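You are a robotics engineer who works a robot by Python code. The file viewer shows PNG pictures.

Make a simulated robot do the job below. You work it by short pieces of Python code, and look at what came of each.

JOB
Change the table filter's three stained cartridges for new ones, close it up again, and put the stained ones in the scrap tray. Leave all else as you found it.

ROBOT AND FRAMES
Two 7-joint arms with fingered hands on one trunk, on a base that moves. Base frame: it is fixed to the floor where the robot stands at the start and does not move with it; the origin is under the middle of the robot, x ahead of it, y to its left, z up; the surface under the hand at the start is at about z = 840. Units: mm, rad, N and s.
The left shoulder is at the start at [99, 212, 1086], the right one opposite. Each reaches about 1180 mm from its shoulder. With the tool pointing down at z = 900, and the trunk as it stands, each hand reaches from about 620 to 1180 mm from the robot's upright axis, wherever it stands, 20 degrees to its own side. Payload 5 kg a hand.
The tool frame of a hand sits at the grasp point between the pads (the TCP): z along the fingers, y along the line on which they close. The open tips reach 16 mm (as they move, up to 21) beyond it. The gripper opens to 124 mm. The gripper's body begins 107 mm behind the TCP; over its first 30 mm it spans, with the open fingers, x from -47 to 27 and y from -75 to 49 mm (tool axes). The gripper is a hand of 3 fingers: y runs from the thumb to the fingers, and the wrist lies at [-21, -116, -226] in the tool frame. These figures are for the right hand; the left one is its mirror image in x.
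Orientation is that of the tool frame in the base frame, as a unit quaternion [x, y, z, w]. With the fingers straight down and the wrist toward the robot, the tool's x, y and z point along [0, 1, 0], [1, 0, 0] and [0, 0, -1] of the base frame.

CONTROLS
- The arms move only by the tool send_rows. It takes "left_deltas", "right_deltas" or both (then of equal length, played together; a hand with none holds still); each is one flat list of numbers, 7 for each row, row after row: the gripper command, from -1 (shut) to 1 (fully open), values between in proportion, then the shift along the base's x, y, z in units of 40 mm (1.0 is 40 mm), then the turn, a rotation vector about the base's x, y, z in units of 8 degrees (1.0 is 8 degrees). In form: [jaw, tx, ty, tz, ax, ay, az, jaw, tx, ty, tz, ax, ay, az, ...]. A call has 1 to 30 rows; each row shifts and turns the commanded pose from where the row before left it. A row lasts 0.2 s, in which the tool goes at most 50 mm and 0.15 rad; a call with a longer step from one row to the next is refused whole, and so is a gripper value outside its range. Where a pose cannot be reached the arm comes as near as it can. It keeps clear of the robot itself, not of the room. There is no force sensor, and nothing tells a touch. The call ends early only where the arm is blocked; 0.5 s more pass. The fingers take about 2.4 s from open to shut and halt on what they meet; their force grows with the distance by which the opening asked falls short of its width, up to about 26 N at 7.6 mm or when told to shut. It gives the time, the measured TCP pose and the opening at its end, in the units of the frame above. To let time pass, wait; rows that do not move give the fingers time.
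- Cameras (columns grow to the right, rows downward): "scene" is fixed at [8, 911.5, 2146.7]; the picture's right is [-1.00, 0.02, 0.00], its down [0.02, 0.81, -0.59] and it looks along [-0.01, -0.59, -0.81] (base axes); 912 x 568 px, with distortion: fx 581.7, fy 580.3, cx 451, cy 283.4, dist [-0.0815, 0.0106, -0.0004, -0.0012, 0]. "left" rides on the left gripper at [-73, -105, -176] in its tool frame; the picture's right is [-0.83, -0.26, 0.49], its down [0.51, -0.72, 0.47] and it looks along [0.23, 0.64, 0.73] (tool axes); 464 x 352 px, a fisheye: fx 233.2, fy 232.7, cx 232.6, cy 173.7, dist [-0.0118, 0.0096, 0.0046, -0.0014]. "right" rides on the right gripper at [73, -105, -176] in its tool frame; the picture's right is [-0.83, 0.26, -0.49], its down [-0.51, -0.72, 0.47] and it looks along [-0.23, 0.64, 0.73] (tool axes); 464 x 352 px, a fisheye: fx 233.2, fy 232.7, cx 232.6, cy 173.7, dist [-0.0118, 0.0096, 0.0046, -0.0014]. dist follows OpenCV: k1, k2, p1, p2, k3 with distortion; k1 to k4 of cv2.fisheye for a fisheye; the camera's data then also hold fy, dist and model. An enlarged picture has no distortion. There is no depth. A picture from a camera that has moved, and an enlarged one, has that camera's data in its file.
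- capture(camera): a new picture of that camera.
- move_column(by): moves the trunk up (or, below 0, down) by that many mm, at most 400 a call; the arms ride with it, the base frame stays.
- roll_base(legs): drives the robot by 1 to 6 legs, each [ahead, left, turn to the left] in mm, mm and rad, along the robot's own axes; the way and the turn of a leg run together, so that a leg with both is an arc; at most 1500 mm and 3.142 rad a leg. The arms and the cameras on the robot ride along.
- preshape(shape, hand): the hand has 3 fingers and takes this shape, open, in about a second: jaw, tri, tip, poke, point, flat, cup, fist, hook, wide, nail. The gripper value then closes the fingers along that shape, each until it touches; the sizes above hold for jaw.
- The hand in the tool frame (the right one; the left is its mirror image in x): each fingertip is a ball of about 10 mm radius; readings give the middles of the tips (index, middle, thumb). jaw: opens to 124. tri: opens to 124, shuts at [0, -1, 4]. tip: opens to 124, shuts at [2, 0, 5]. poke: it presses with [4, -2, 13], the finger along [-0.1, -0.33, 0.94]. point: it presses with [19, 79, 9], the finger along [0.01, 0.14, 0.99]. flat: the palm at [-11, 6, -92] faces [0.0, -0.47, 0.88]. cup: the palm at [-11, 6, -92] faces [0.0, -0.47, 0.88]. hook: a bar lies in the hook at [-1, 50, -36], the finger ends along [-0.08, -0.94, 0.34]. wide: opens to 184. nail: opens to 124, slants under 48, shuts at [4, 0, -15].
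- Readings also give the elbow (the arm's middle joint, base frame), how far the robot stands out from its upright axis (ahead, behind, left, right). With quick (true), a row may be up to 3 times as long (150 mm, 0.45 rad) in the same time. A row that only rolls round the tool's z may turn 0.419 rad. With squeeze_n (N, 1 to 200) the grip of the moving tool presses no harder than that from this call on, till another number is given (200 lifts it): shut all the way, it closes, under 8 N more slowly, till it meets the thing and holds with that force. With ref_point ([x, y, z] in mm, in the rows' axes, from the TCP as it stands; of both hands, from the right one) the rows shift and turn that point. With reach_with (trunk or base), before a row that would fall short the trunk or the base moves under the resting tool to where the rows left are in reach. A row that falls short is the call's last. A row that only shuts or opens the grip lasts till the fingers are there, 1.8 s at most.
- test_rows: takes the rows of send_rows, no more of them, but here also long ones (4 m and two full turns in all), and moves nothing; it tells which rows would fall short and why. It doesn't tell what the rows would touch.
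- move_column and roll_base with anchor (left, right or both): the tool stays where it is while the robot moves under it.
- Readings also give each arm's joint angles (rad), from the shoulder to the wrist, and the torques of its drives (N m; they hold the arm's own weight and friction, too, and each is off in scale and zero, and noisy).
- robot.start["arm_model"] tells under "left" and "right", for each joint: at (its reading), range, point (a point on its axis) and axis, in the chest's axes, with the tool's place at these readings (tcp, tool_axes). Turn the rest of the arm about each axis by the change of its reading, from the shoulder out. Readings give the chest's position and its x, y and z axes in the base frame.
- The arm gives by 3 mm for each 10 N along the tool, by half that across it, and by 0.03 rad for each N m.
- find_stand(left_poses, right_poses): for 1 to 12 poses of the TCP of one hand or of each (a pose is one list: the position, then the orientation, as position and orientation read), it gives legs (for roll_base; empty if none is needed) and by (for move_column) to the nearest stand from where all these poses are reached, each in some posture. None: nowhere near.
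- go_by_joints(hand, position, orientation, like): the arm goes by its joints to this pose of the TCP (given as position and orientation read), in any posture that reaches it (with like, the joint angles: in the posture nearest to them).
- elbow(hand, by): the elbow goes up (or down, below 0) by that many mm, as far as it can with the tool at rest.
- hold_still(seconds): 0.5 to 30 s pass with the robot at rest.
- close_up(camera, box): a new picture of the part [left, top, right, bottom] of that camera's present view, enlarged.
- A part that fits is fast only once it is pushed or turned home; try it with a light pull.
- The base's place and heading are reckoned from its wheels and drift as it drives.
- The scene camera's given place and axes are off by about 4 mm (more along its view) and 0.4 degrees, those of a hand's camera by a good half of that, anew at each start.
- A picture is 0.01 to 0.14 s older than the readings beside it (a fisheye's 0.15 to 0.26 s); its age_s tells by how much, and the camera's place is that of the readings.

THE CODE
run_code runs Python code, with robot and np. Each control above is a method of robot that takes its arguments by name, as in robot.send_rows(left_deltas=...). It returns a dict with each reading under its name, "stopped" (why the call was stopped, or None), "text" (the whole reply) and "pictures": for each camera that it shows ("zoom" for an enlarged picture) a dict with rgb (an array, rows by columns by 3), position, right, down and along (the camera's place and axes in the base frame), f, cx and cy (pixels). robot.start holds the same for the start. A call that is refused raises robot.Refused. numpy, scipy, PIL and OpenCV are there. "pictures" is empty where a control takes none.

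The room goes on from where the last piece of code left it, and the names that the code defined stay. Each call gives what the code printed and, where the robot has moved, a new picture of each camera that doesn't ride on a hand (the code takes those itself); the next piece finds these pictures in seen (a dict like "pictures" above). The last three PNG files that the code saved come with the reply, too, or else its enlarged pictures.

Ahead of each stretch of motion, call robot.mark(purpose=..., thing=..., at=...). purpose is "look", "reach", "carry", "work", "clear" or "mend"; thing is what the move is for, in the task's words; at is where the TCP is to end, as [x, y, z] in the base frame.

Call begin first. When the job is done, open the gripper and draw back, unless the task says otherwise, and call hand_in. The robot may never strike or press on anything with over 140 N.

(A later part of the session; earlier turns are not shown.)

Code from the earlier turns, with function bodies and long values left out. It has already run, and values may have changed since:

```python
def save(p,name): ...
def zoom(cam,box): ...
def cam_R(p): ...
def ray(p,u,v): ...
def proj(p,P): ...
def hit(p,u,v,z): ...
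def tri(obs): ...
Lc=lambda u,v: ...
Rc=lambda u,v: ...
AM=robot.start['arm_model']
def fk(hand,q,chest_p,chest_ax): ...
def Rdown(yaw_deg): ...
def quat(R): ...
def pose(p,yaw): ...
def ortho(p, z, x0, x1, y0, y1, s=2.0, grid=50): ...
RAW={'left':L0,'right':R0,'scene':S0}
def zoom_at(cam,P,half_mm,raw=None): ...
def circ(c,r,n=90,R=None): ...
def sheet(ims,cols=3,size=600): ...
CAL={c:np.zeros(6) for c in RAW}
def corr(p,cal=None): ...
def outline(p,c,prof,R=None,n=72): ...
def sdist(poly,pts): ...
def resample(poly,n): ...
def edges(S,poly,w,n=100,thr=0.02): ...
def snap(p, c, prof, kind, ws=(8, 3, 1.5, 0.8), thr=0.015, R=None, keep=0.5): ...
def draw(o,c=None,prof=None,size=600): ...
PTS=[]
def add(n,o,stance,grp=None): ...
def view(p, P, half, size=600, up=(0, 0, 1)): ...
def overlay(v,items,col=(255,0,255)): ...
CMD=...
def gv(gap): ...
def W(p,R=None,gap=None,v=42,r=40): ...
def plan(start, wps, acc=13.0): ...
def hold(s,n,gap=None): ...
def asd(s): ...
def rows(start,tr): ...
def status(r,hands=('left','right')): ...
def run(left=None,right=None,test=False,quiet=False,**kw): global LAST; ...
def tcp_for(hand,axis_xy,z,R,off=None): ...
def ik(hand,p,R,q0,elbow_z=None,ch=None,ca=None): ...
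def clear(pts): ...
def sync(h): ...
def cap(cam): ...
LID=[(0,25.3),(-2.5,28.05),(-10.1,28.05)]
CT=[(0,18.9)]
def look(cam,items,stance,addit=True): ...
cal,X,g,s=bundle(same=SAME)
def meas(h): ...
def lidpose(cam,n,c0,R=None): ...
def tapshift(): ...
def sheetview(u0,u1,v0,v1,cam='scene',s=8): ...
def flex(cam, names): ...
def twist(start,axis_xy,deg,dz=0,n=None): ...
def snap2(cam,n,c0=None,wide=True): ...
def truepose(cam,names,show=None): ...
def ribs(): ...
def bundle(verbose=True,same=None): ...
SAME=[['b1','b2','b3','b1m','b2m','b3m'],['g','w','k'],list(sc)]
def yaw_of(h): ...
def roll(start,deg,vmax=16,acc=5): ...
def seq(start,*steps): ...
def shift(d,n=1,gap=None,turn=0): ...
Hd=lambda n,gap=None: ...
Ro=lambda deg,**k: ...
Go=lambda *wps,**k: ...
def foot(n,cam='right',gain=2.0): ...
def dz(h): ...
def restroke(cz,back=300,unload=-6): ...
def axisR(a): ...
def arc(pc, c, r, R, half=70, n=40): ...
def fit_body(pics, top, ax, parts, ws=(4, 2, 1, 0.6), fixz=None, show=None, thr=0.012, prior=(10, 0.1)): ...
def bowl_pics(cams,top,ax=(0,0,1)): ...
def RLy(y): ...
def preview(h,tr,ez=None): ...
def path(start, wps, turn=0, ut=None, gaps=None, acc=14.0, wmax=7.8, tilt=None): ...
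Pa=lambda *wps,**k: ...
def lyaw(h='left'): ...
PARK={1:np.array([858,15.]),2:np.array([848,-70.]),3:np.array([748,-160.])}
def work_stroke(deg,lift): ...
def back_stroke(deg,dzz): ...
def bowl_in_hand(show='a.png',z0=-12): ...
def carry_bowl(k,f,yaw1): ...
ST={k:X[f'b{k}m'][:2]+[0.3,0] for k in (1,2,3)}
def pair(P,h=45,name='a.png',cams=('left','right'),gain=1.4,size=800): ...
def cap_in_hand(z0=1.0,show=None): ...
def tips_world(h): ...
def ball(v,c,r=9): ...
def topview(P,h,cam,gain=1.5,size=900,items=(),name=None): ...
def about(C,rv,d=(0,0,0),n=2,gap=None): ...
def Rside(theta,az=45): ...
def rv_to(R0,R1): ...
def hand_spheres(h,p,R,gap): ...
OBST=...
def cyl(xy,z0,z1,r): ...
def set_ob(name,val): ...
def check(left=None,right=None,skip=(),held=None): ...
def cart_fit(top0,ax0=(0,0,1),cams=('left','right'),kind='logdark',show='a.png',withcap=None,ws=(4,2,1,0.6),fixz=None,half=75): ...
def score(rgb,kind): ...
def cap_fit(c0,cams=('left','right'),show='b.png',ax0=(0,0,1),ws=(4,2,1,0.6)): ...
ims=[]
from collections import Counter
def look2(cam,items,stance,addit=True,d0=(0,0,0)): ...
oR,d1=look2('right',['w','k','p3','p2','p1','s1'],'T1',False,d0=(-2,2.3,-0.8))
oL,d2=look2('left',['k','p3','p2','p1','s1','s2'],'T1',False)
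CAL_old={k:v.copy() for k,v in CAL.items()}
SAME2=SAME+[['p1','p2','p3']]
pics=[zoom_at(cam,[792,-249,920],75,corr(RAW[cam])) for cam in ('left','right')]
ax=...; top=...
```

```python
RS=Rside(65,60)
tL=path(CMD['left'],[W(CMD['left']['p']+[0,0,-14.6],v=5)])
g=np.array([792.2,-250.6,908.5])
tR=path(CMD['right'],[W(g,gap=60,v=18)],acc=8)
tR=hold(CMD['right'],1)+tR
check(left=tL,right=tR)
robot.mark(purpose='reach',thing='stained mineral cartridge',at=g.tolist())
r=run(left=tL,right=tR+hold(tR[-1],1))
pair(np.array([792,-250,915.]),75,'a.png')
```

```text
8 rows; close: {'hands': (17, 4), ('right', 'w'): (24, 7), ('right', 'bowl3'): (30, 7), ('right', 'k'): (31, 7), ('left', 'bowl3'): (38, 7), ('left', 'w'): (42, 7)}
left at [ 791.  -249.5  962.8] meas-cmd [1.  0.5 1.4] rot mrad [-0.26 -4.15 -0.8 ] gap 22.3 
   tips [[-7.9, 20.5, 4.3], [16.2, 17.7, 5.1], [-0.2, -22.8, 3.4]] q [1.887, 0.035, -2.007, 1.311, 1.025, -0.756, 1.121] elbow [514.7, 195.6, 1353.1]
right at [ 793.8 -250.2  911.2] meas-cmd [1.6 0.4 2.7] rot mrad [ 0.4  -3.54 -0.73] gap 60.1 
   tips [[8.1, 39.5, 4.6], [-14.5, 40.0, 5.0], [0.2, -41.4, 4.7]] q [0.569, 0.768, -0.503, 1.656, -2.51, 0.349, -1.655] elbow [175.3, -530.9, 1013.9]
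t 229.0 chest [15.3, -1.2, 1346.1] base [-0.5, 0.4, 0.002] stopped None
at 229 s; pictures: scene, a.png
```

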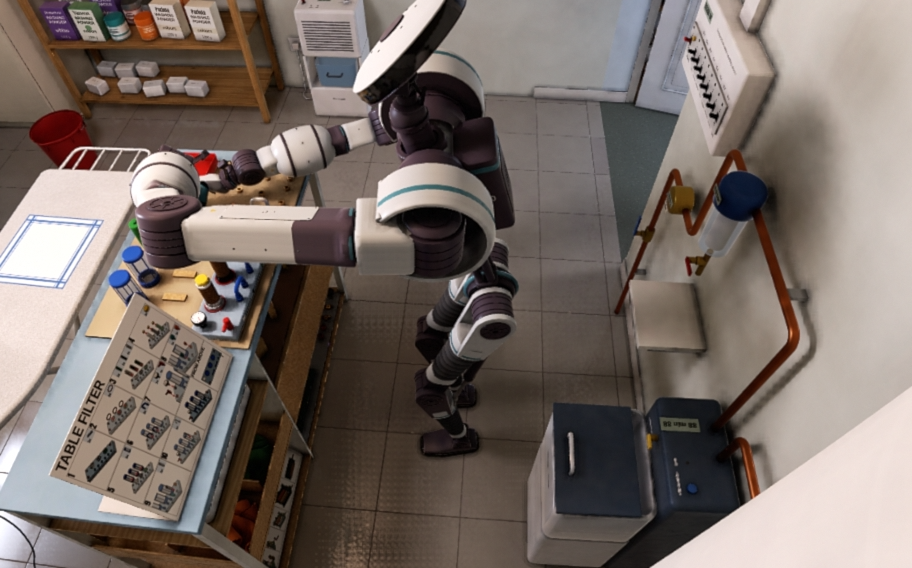

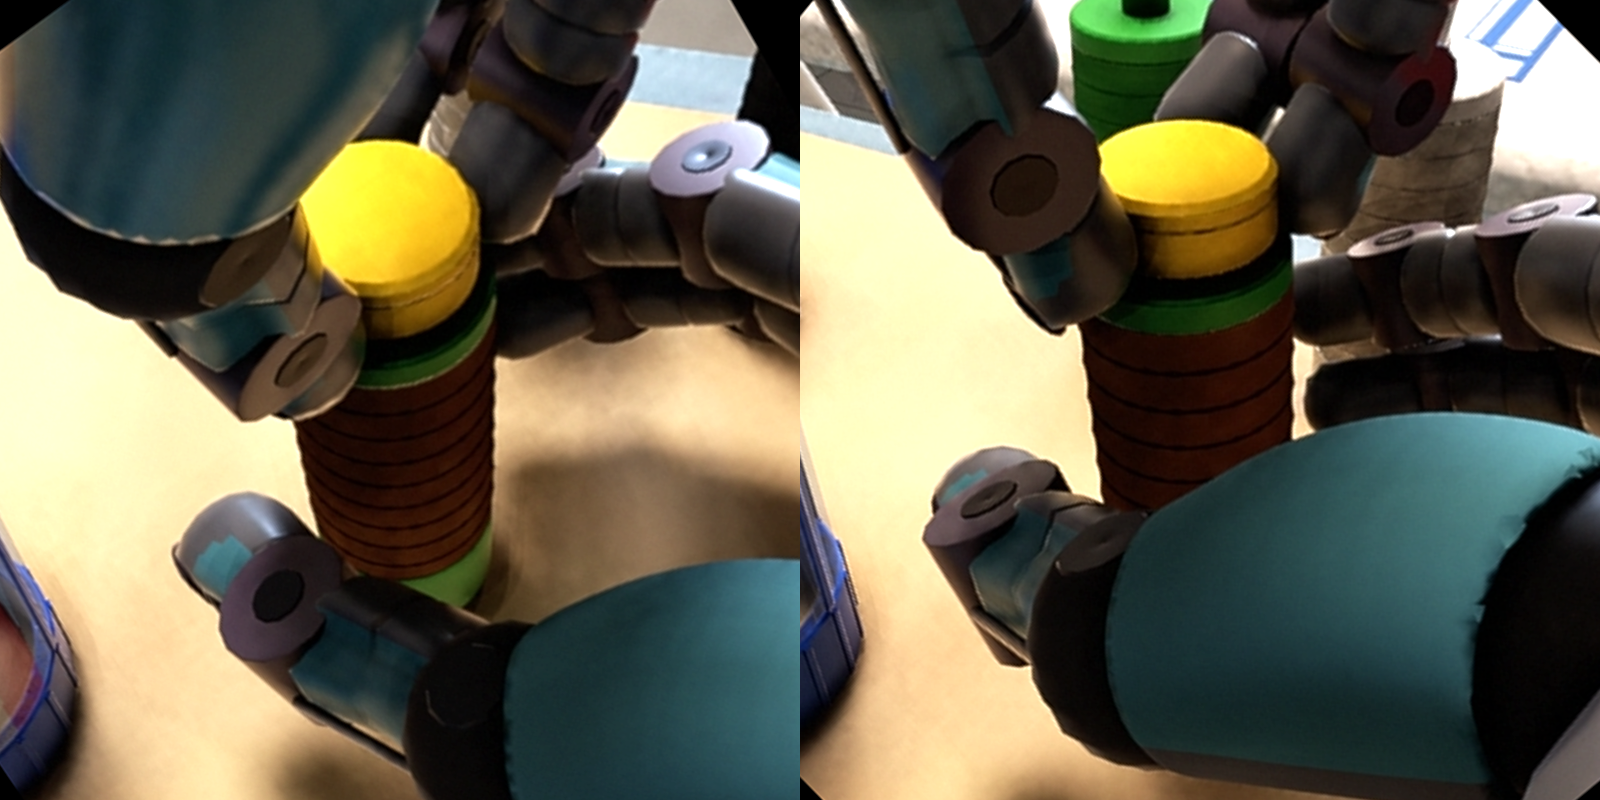

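```python
robot.mark(purpose='work',thing='yellow cap of the mineral cartridge',at=(CMD['left']['p']+[0,0,18]).tolist())
tR=hold(CMD['right'],1,0)
r=run(left=hold(CMD['left'],1),right=tR,squeeze_n=200)
tL=seq(CMD['left'],shift([0,0,2],1),shift([0,0,16],4),Hd(1))
r=run(left=tL)
status(r,['right'])
pair(np.array([792,-250,945.]),55,'a.png')
```

```text
left at [ 790.9 -249.1  963.3] meas-cmd [0.9 0.9 1.9] rot mrad [-0.24 -4.07 -1.79] gap 21.0 
   tips [[-8.7, 20.0, 3.6], [16.2, 17.7, 5.1], [0.2, -22.2, 3.6]] q [1.888, 0.037, -2.007, 1.312, 1.025, -0.754, 1.119] elbow [512.8, 196.1, 1351.3]
right at [ 793.7 -250.1  911.4] meas-cmd [1.5 0.5 2.9] rot mrad [-0.44 -2.08 -0.19] gap 28.8 
   tips [[8.5, 21.5, 5.0], [-16.3, 24.9, 3.6], [0.2, -27.1, 3.6]] q [0.569, 0.768, -0.501, 1.658, -2.512, 0.351, -1.655] elbow [175.3, -530.9, 1013.9]
t 231.5 chest [15.3, -1.2, 1346.1] base [-0.5, 0.4, 0.002] stopped None
left at [ 792.2 -248.7  981.8] meas-cmd [2.2 1.3 2.4] rot mrad [-0.26 -4.15 -0.8 ] gap 21.2 
   tips [[-7.9, 20.4, 4.0], [15.6, 17.4, 3.2], [0.2, -22.2, 3.6]] q [1.906, 0.044, -1.99, 1.325, 1.047, -0.771, 1.101] elbow [515.1, 198.3, 1358.7]
t 232.9 chest [15.2, -1.2, 1346.2] base [-0.5, 0.4, 0.002] stopped None
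right at [ 793.6 -250.6  911.2] meas-cmd [1.4 0.  2.7] rot mrad [ 0.4  -3.54 -0.73] gap 28.4 
   tips [[8.5, 21.5, 5.0], [-16.3, 24.9, 3.6], [0.2, -26.3, 3.5]] q [0.567, 0.768, -0.501, 1.658, -2.51, 0.349, -1.655] elbow [175.3, -530.9, 1013.9]
t 232.9 chest [15.2, -1.2, 1346.2] base [-0.5, 0.4, 0.002] stopped None
at 233 s; pictures: scene, a.png
```

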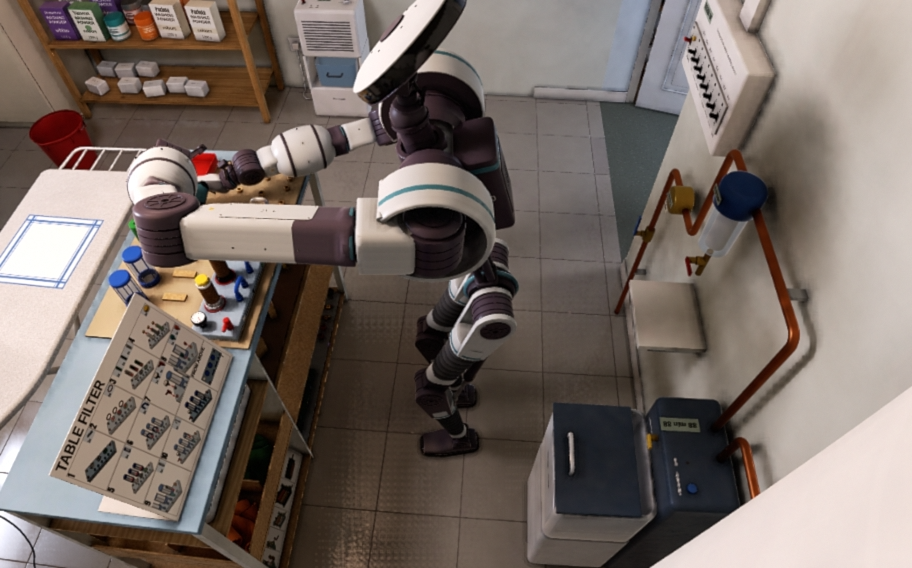

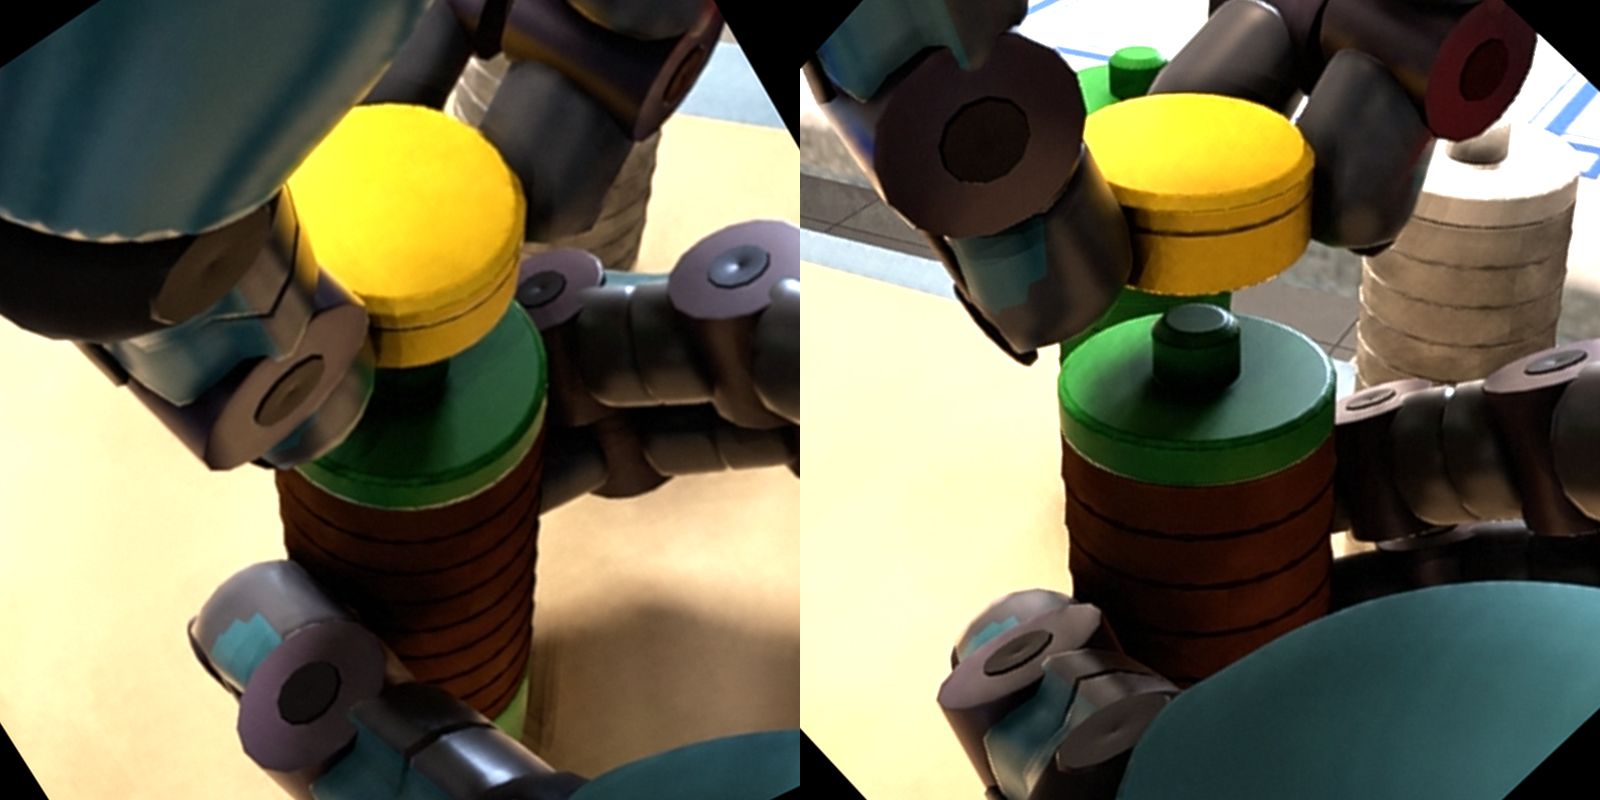

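```python
ds=[];ob=[]
for cam in ('left','right'):
    zz=zoom_at(cam,[792,-249,949],28,corr(RAW[cam])); o=snap(zz,[792,-249,949.5],CT,'any',ws=(2.5,1.2,0.6)); ds.append(draw(o)); print(cam,o['c'],len(o['E']))
    pc=corr(zz); ob.append((pc,*proj(pc,o['c'])[0]))
print(tri(ob))
ct,cax=cap_fit([794,-248,984.2])
sheet(ds,2).save('a.png')
```

```text
left [ 787.5  -250.97  954.36] 64
right [ 805.74 -243.82  940.44] 83
(array([ 789.42, -250.54,  951.31]), [0.28, 0.28])
cap top [ 796.15 -248.83  980.64] tilt mrad [-108.56   -5.36] | left tool [1.8  3.41 1.45]
at 233 s; pictures: b.png, a.png
```

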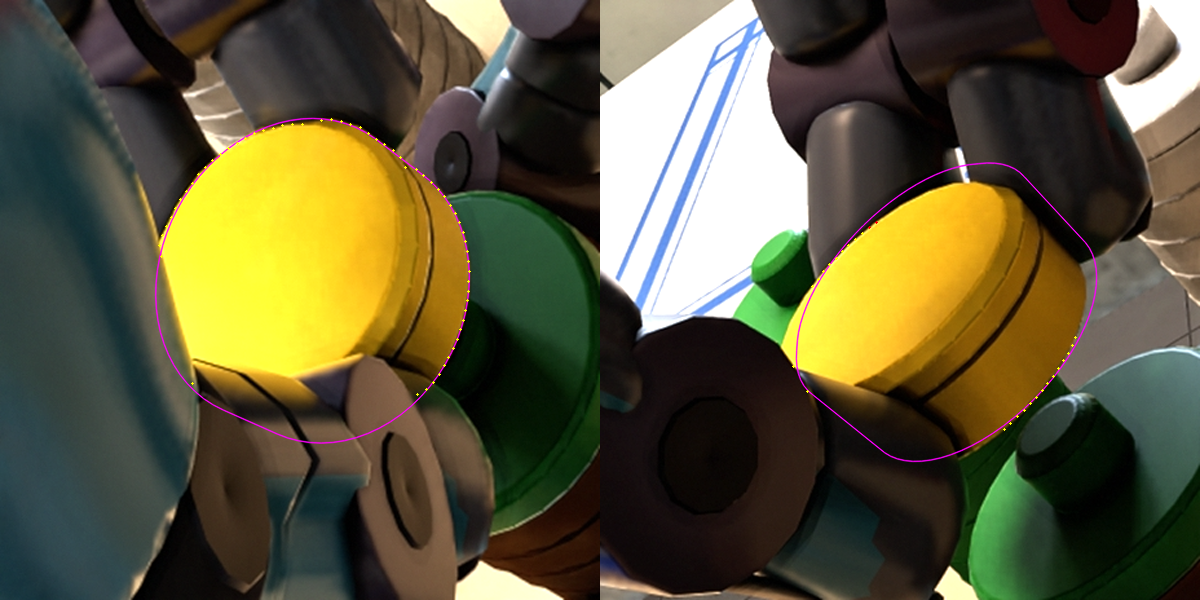

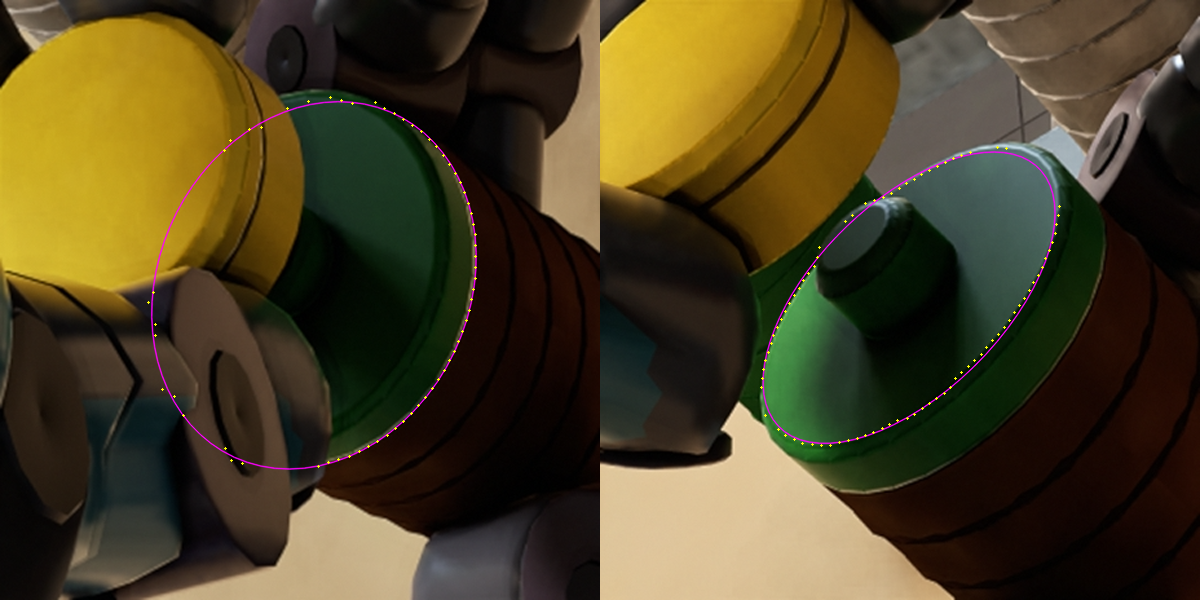

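```python
BR=np.array([0.5,0.0,2.3])
set_ob('st3',cyl(ST[3],879,897,24)); set_ob('old3',cyl((791,-250.3),850,957,19))
def rot_split(R0,R1):
    return rv_to(R0,R1)
c=CMD['left']['p']
tL=path(CMD['left'],[W(c+[-4,6,60],v=30,r=40),W([700,-110,1085],r=80),W([630,70,1095])])
RG=Rdown(0); gp=tcp_for('right',(890,-200),934.5,RG,[-3,-0.5,0])-BR
c=CMD['right']['p']
tR=seq(CMD['right'],shift([0,0,-2.5],1),Hd(1),Hd(3,62))
s=asd(tR[-1])
tR+=path(s,[W(c+[-5,-8,78],v=28,r=30),W([850,-225,1015],gap=66,r=40),W(gp+[0,0,55],v=30,r=25),W(gp,v=16)],tilt=rv_to(RS,RG),ut=(0.55,3.0))
check(left=tL,right=tR,held={'left':(0,10,16)})
check(right=tR[8:],left=tL[8:],skip=('g',))
preview('left',tL); preview('right',tR)
run(left=tL,right=tR,test=True)
for t in tR: print(t[0].round(0),t[1][:,2].round(2),round(t[2]))
```

```text
21 rows; close: {('right', 'old3'): (-5, 1), ('right', 'g'): (13, 18), ('left', 'old3'): (15, 0), ('left load', 'old3'): (17, 0), ('right', 'w'): (23, 2), ('right', 'bowl3'): (29, 4), ('right', 'k'): (30, 2), 'hands': (40, 0), ('left', 'bowl3'): (44, 0)}
13 rows; close: {('right', 'old3'): (17, 0), ('right', 'w'): (27, 2), ('right', 'bowl3'): (36, 0), ('right', 'k'): (39, 0), 'hands': (168, 10)}
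forearm to sheet, least 255.0 end q [ 2.21  0.81 -2.06  2.17  0.98 -0.85  1.09] elbow [ 371.  536. 1450.]
forearm to sheet, least 389.0 end q [ 1.28  0.58 -1.02  1.36 -2.46  1.15 -2.45] elbow [ 398. -451. 1134.]
21 rows: every row is in reach
left fingertips at the last pose, as now bent (base frame): [[645.0, 54.0, 1093.0], [654.0, 75.0, 1094.0], [612.0, 82.0, 1092.0]]
right fingertips at the last pose, as now bent (base frame): [[912.0, -189.0, 929.0], [915.0, -213.0, 930.0], [864.0, -197.0, 930.0]]
[ 792. -251.  906.] [ 0.45  0.78 -0.42] 0
[ 792. -251.  906.] [ 0.45  0.78 -0.42] 0
[ 792. -251.  906.] [ 0.45  0.78 -0.42] 62
[ 792. -251.  906.] [ 0.45  0.78 -0.42] 62
[ 792. -251.  906.] [ 0.45  0.78 -0.42] 62
[ 792. -251.  913.] [ 0.45  0.78 -0.42] 62
[ 790. -253.  934.] [ 0.45  0.78 -0.42] 62
[ 789. -256.  960.] [ 0.44  0.78 -0.45] 62
[ 791. -256.  976.] [ 0.38  0.74 -0.56] 62
[ 799. -252.  989.] [ 0.33  0.68 -0.65] 63
[ 811. -246.  997.] [ 0.27  0.61 -0.74] 64
[ 824. -239. 1003.] [ 0.22  0.53 -0.82] 64
[ 836. -232. 1008.] [ 0.17  0.44 -0.88] 65
[ 850. -224. 1009.] [ 0.12  0.33 -0.94] 66
[ 862. -216. 1005.] [ 0.07  0.22 -0.97] 66
[ 874. -208.  998.] [ 0.03  0.1  -0.99] 66
[ 885. -201.  986.] [ 0.  0. -1.] 66
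[ 889. -197.  971.] [-0. -0. -1.] 66
[ 890. -197.  955.] [-0. -0. -1.] 66
[ 890. -197.  939.] [-0. -0. -1.] 66
[ 890. -197.  932.] [-0. -0. -1.] 66
at 233 s; pictures: scene
```

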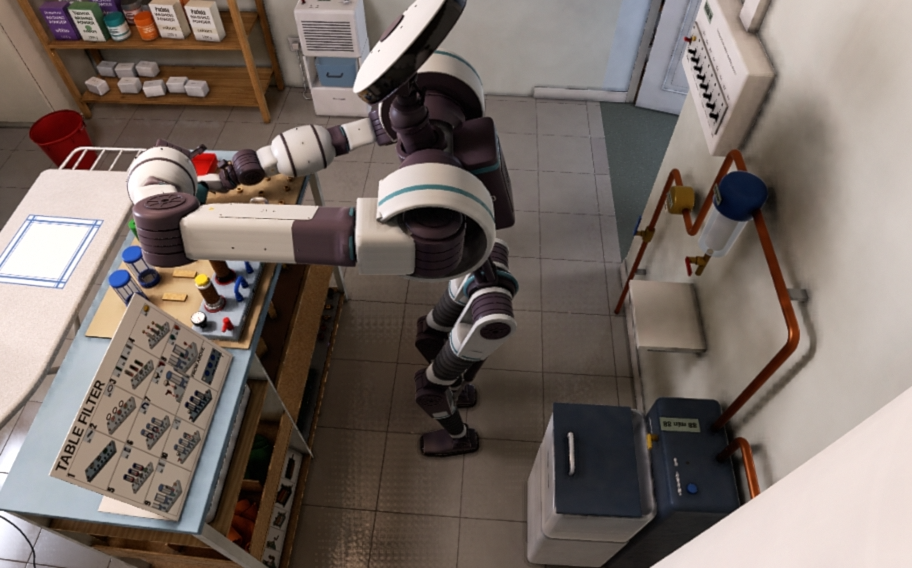

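```python
print(np.array(AM['right']['range']).T)
q0=np.array([1.28,0.58,-1.02,1.36,-2.46,1.15,-2.45])
for k in (3,2,1):
    for yaw in (-20,0,20,40,60):
        q,pts,e=ik('right',np.r_[ST[k],962],Rdown(yaw),q0); 
        C,rr=hand_spheres('right',np.r_[ST[k],962],Rdown(yaw),60)
        d={n:round((np.linalg.norm(C[:,None]-np.array(o,float)[None,:,:3],axis=2)-rr[:,None]-np.array(o,float)[None,:,3]).min()) for n,o in OBST.items() if n!='st%d'%k}
        print(k,yaw,q.round(2),round(e,1),pts[3].round(),{n:v for n,v in d.items() if v<45})
```

```text
[[-1.15 -0.4  -2.57  0.03 -2.86 -2.01 -3.  ]
 [ 2.97  2.57  2.57  2.51  2.86  2.01  3.  ]]
3 -20 [ 1.03  0.74 -0.99  2.18 -2.74  1.79 -1.76] 0.0 [ 307. -511. 1080.] {}
3 0 [ 1.05  0.85 -1.02  2.2  -2.61  1.5  -2.02] 0.0 [ 289. -551. 1112.] {'tap': 42}
3 20 [ 1.1   0.93 -1.06  2.17 -2.43  1.24 -2.35] 0.0 [ 276. -578. 1142.] {'tap': 29, 'st2': 43}
3 40 [ 1.14  0.97 -1.08  2.1  -2.17  1.05 -2.77] 0.0 [ 272. -591. 1162.] {'tap': 22, 'st2': 27}
3 60 [ 2.32  0.75 -2.57  2.02 -1.63  0.2  -3.  ] 1.7 [ 373. -524. 1479.] {'tap': 24, 'st2': 12}
2 -20 [ 1.07  0.53 -1.05  2.1  -2.81  1.89 -1.74] 0.0 [ 354. -430. 1053.] {}
2 0 [ 1.1   0.64 -1.08  2.13 -2.69  1.62 -1.98] 0.0 [ 343. -474. 1079.] {}
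2 20 [ 1.13  0.73 -1.1   2.12 -2.52  1.36 -2.28] 0.0 [ 333. -508. 1106.] {'st1': 43}
2 40 [ 1.18  0.79 -1.12  2.07 -2.28  1.15 -2.66] 0.0 [ 330. -529. 1130.] {'st1': 27}
2 60 [ 1.57  0.85 -1.58  1.98 -1.9   0.81 -3.  ] 0.0 [ 366. -549. 1249.] {'st1': 12}
1 -20 [ 1.11  0.35 -1.11  1.98 -2.86  1.95 -1.7 ] 0.0 [ 390. -346. 1045.] {}
1 0 [ 1.14  0.45 -1.13  2.03 -2.75  1.7  -1.94] 0.0 [ 385. -391. 1063.] {}
1 20 [ 1.17  0.54 -1.15  2.04 -2.59  1.45 -2.23] 0.0 [ 380. -430. 1086.] {'gauge': 41}
1 40 [ 1.22  0.6  -1.17  2.   -2.37  1.23 -2.58] 0.0 [ 379. -455. 1109.] {'gauge': 32, 'st2': 34}
1 60 [ 1.27  0.63 -1.2   1.92 -2.08  1.09 -3.  ] 0.0 [ 386. -466. 1130.] {'gauge': 28, 'st2': 21}
at 233 s; pictures: none, as the robot has not moved
```

```python
robot.mark(purpose='clear',thing='stained mineral cartridge, left standing on the mat',at=tR[4][0].tolist())
r=run(left=tL[:5],right=tR[:5],quiet=True); print(r['right_finger_gap'], dz('right'))
robot.mark(purpose='reach',thing='new mineral cartridge',at=gp.tolist())
r=run(left=tL[5:],right=tR[5:]+hold(tR[-1],1))
pair(np.array([890,-200,930.]),60,'a.png')
sheet([RAW['left']['rgb'],RAW['right']['rgb']],2,800).save('b.png')
```

```text
60.6 3.2000000000000455
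left at [ 630.9   72.5 1095. ] meas-cmd [0.9 2.5 0. ] rot mrad [-1.72 -5.   -9.05] gap 20.7 
   tips [[-8.6, 19.8, 4.0], [15.5, 17.1, 4.1], [-0.5, -23.2, 4.6]] q [2.22, 0.806, -2.082, 2.168, 0.983, -0.834, 1.094] elbow [371.1, 534.7, 1454.1]
right at [ 891.4 -196.2  933.8] meas-cmd [1.4 0.8 1.6] rot mrad [-1.41  1.41 -5.66] gap 64.7 
   tips [[8.4, 41.3, 5.3], [-16.4, 43.0, 5.2], [-0.5, -42.8, 4.4]] q [1.316, 0.599, -1.091, 1.356, -2.433, 1.124, -2.416] elbow [399.7, -455.8, 1150.9]
t 239.2 chest [16.3, 0.2, 1346.4] base [-0.5, 0.4, 0.002] stopped None
at 239 s; pictures: scene, a.png, b.png
```

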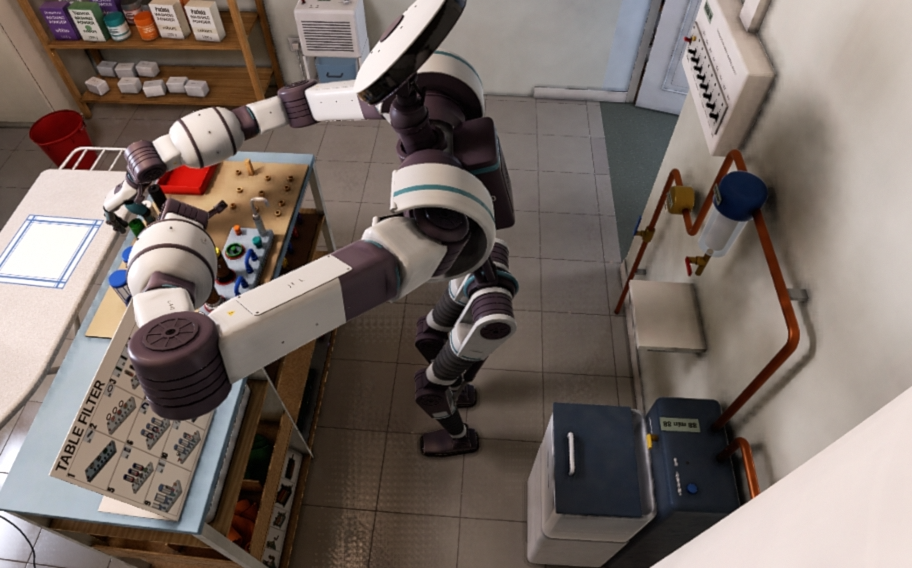

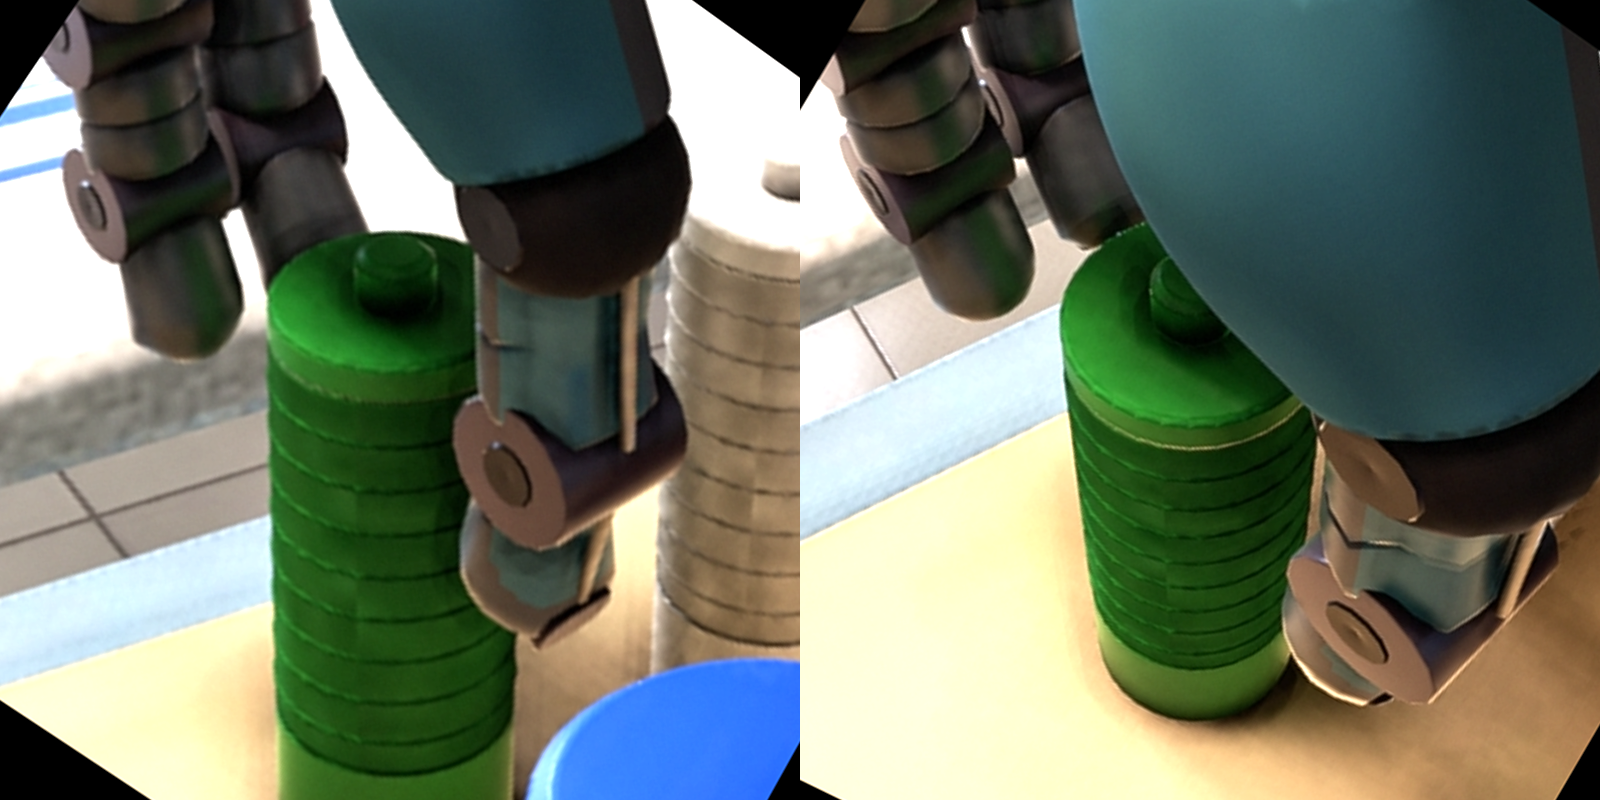

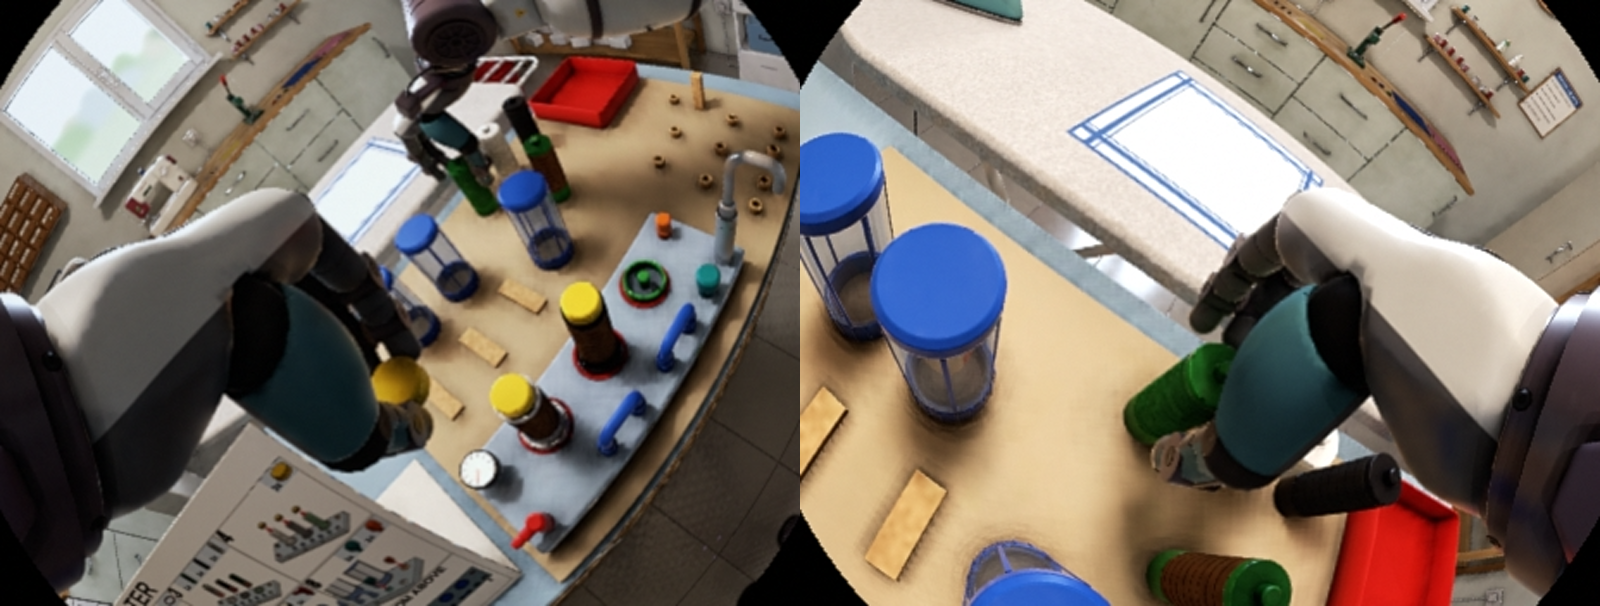

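```python
ims=[]
for cam in ('left','scene'):
    cap(cam); c=np.r_[ST[3],888]
    zz=zoom_at(cam,c,42,corr(RAW[cam])); v=view(zz,c,36,800); v['rgb']=np.clip(v['rgb']*1.6,0,255).astype(np.uint8)
    ims.append(overlay(v,[circ(np.r_[ST[3],893],24),circ(np.r_[ST[3],893],21)]))
sheet(ims,2,800).save('a.png')
def new_fit(top0,ax0,kind,cams=('left','right'),show='b.png',ws=(3,1.5,1,0.6),half=72,**kw):
    pics=[]
    for cam in cams:
        cap(cam); pics.append(zoom_at(cam,np.array(top0)-np.array(ax0)*47,half,corr(RAW[cam])))
    top,ax=fit_body(pics,np.array(top0,float),np.array(ax0,float),[([(0,18.2),(-0.8,19),(-97.2,19),(-98,18.2)],kind)],show=show,ws=ws,**kw)
    p,R=meas('right'); bot=top-98*ax
    print('top',top,'tilt mrad',ax[:2]*1e3,'bottom',bot,'| right tool top',R.T@(top-p),'bottom',R.T@(bot-p)); return top,ax
top,ax=new_fit([890,-200,949],[0,0,1],'green')
```

```text
top [ 893.55 -201.3   946.1 ] tilt mrad [15.64 -7.31] bottom [ 892.02 -200.59  848.12] | right tool top [ -5.11   2.16 -12.3 ] bottom [-4.26  0.77 85.69]
at 239 s; pictures: a.png, b.png
```

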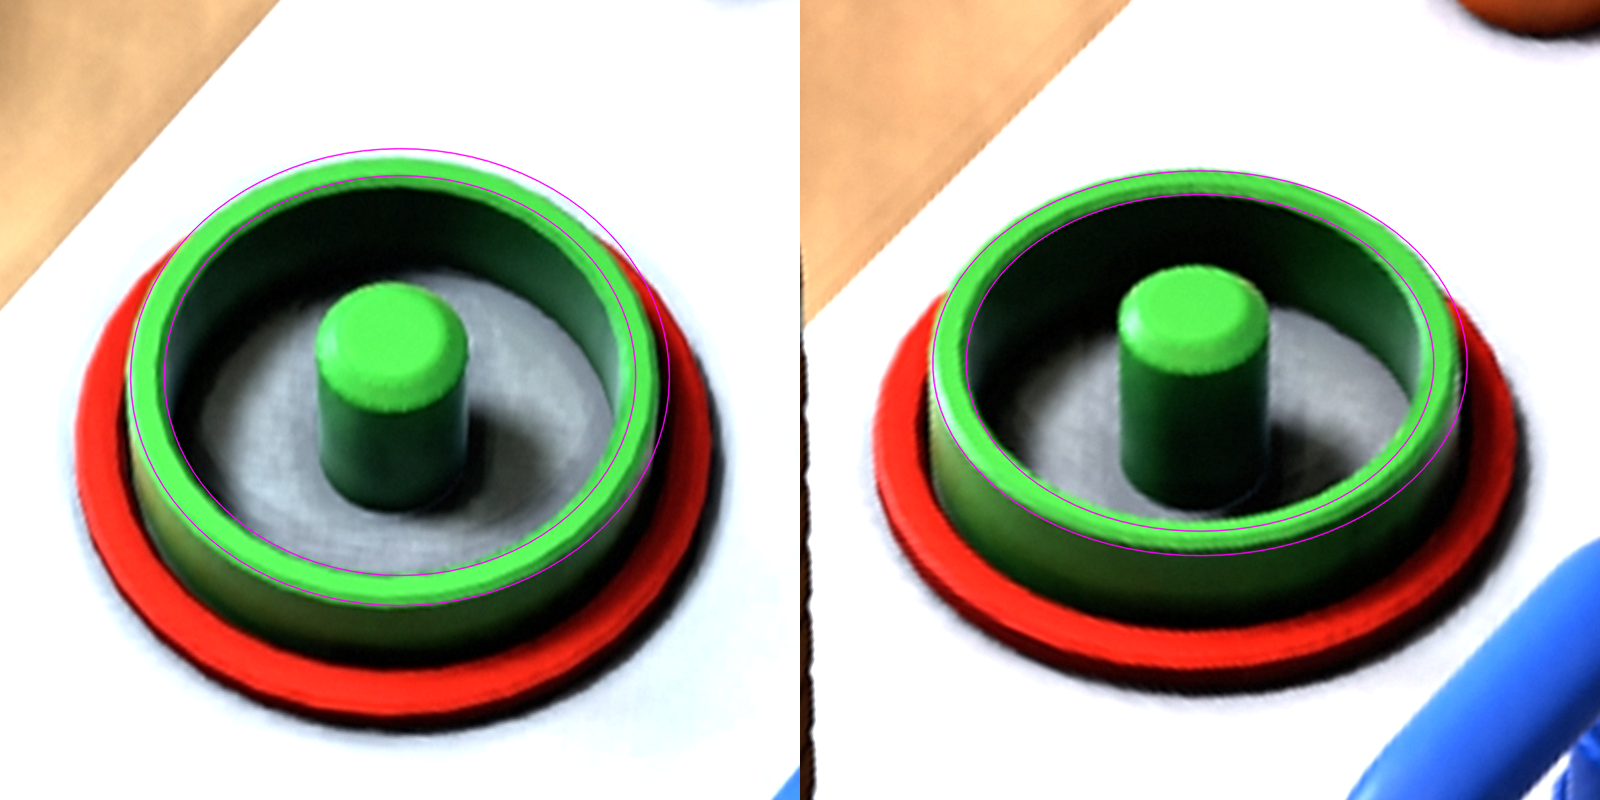

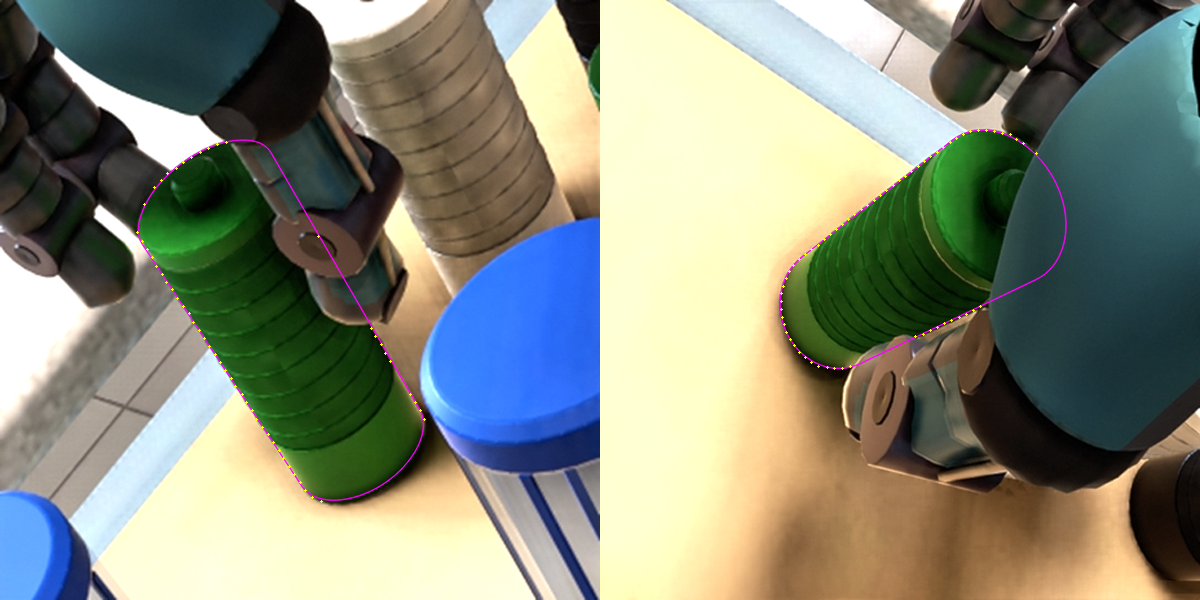

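```python
r=run(right=hold(CMD['right'],2,0),squeeze_n=200)
top,ax=new_fit([891,-200,949],[0,0,1],'green',fixz=949.0)
top,ax=new_fit([891,-200,949],[0,0,1],'green',cams=('right',),fixz=949.0,show='a.png')
```

```text
right at [ 891.3 -196.   933.7] meas-cmd [1.3 1.  1.5] rot mrad [-1.41  1.41 -5.66] gap 28.1 
   tips [[9.1, 21.2, 5.2], [-14.9, 22.0, 5.7], [0.0, -28.2, 2.6]] q [1.316, 0.599, -1.091, 1.356, -2.433, 1.124, -2.414] elbow [402.7, -457.2, 1151.8]
t 241.3 chest [16.3, 0.2, 1346.3] base [-0.5, 0.4, 0.002] stopped None
top [ 890.49 -199.62  948.78] tilt mrad [ 14.08 -17.03] bottom [ 889.11 -197.95  850.81] | right tool top [ -3.65  -0.81 -15.08] bottom [-1.85 -2.06 82.9 ]
top [ 889.81 -199.58  948.98] tilt mrad [ 5.56 -9.05] bottom [ 889.26 -198.69  850.99] | right tool top [ -3.61  -1.49 -15.27] bottom [-2.58 -1.91 82.72]
at 241 s; pictures: scene, b.png, a.png
```

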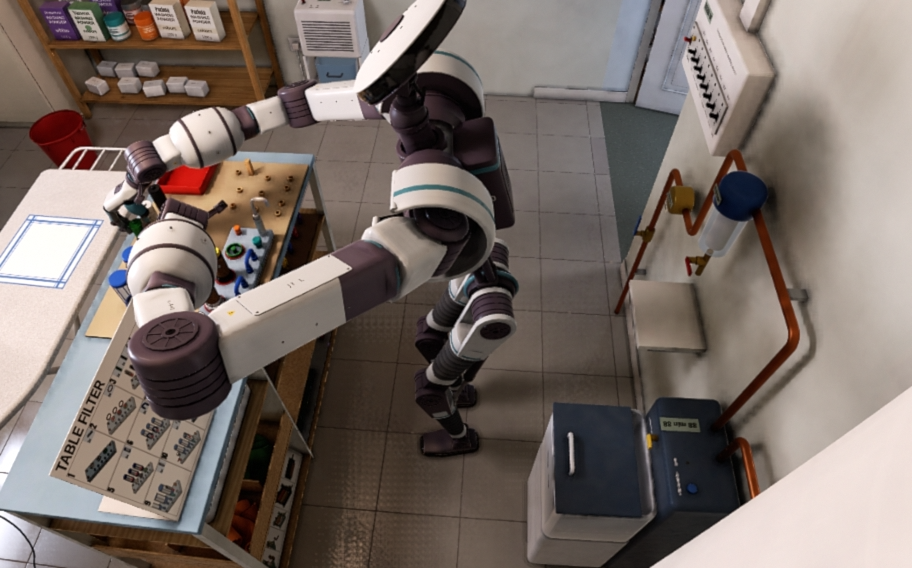

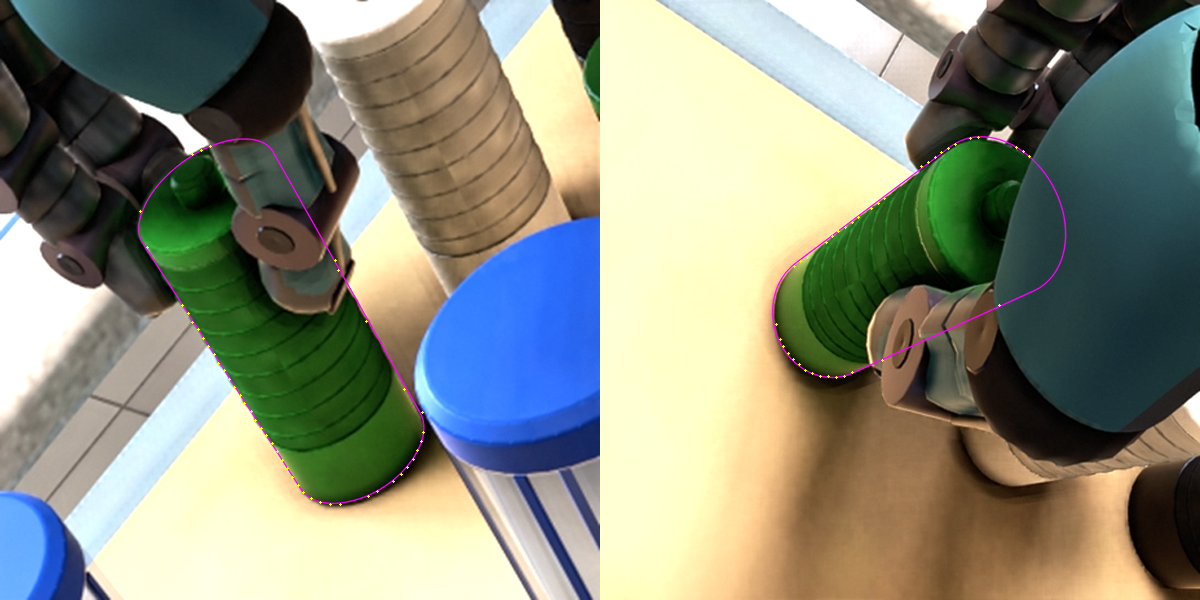

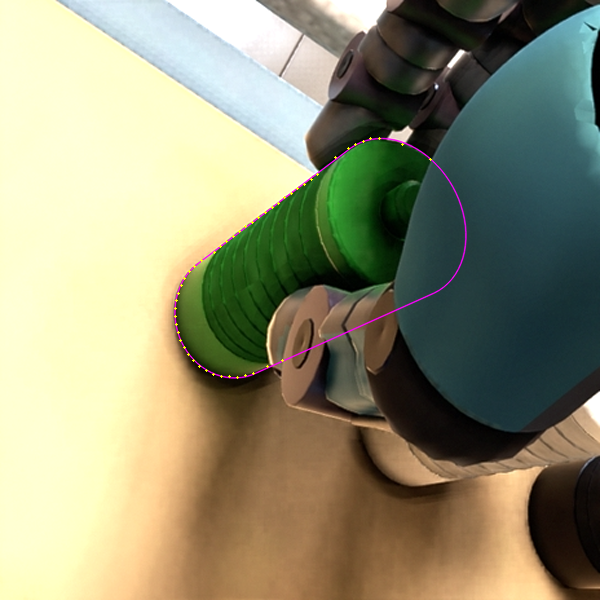

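```python
set_ob('g',None)
BR=np.array([1.0,0.6,1.7])
c=CMD['right']['p']; hv=tcp_for('right',ST[3],906,Rdown(0),[-2.5,-1.9,82.7])-BR
tR=path(CMD['right'],[W(c+[0,0,25],v=20,r=5),W(c+[-8,2,150],v=38,r=70),W([hv[0]+15,hv[1]-3,1090],r=70),W(hv+[0,0,25],v=32,r=15),W(hv,v=12)])
check(right=tR,held={'right':(-15,83,19)}); preview('right',tR)
print(hv)
```

```text
18 rows; close: {('right load', 'st3'): (5, 17), ('right load', 'bowl3'): (27, 7), ('right', 'w'): (35, 1), ('right load', 'w'): (35, 0), ('right load', 'orange'): (42, 17), 'hands': (82, 12)}
forearm to sheet, least 390.0 end q [ 1.18  0.87 -1.11  2.21 -2.55  1.5  -1.97] elbow [ 307. -559. 1148.]
[ 608.29 -140.65  987.  ]
at 241 s; pictures: none, as the robot has not moved
```

```python
robot.mark(purpose='carry',thing='new mineral cartridge',at=[608.3,-140.7,961])
r=run(right=tR+hold(tR[-1],1))
ims=[]
for cam in ('left','right','scene'):
    cap(cam); c=np.r_[ST[3],900]
    zz=zoom_at(cam,c,50,corr(RAW[cam])); v=view(zz,c,42,640); v['rgb']=np.clip(v['rgb']*1.4,0,255).astype(np.uint8)
    p,R=meas('right'); b=p+R@[-2.5,-1.9,82.7]
    ims.append(overlay(dict(v,rgb=overlay(v,[circ(np.r_[ST[3],893],23.6)])),[circ(b,19)],(255,255,0)))
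sheet(ims,3,640).save('a.png'); print(b)
```

```text
right at [ 609.6 -139.9  989.3] meas-cmd [1.31 0.75 2.3 ] rot mrad [0. 0. 0.] gap 25.6 
   tips [[10.0, 20.1, 6.0], [-16.1, 20.6, 3.8], [0.0, -28.2, 2.6]] q [1.171, 0.873, -1.107, 2.211, -2.546, 1.501, -1.974] elbow [304.2, -556.6, 1147.8]
t 245.3 chest [14.9, 0.1, 1346.9] base [-0.5, 0.4, 0.002] stopped None
[ 607.7 -142.4  906.6]
at 245 s; pictures: scene, a.png
```

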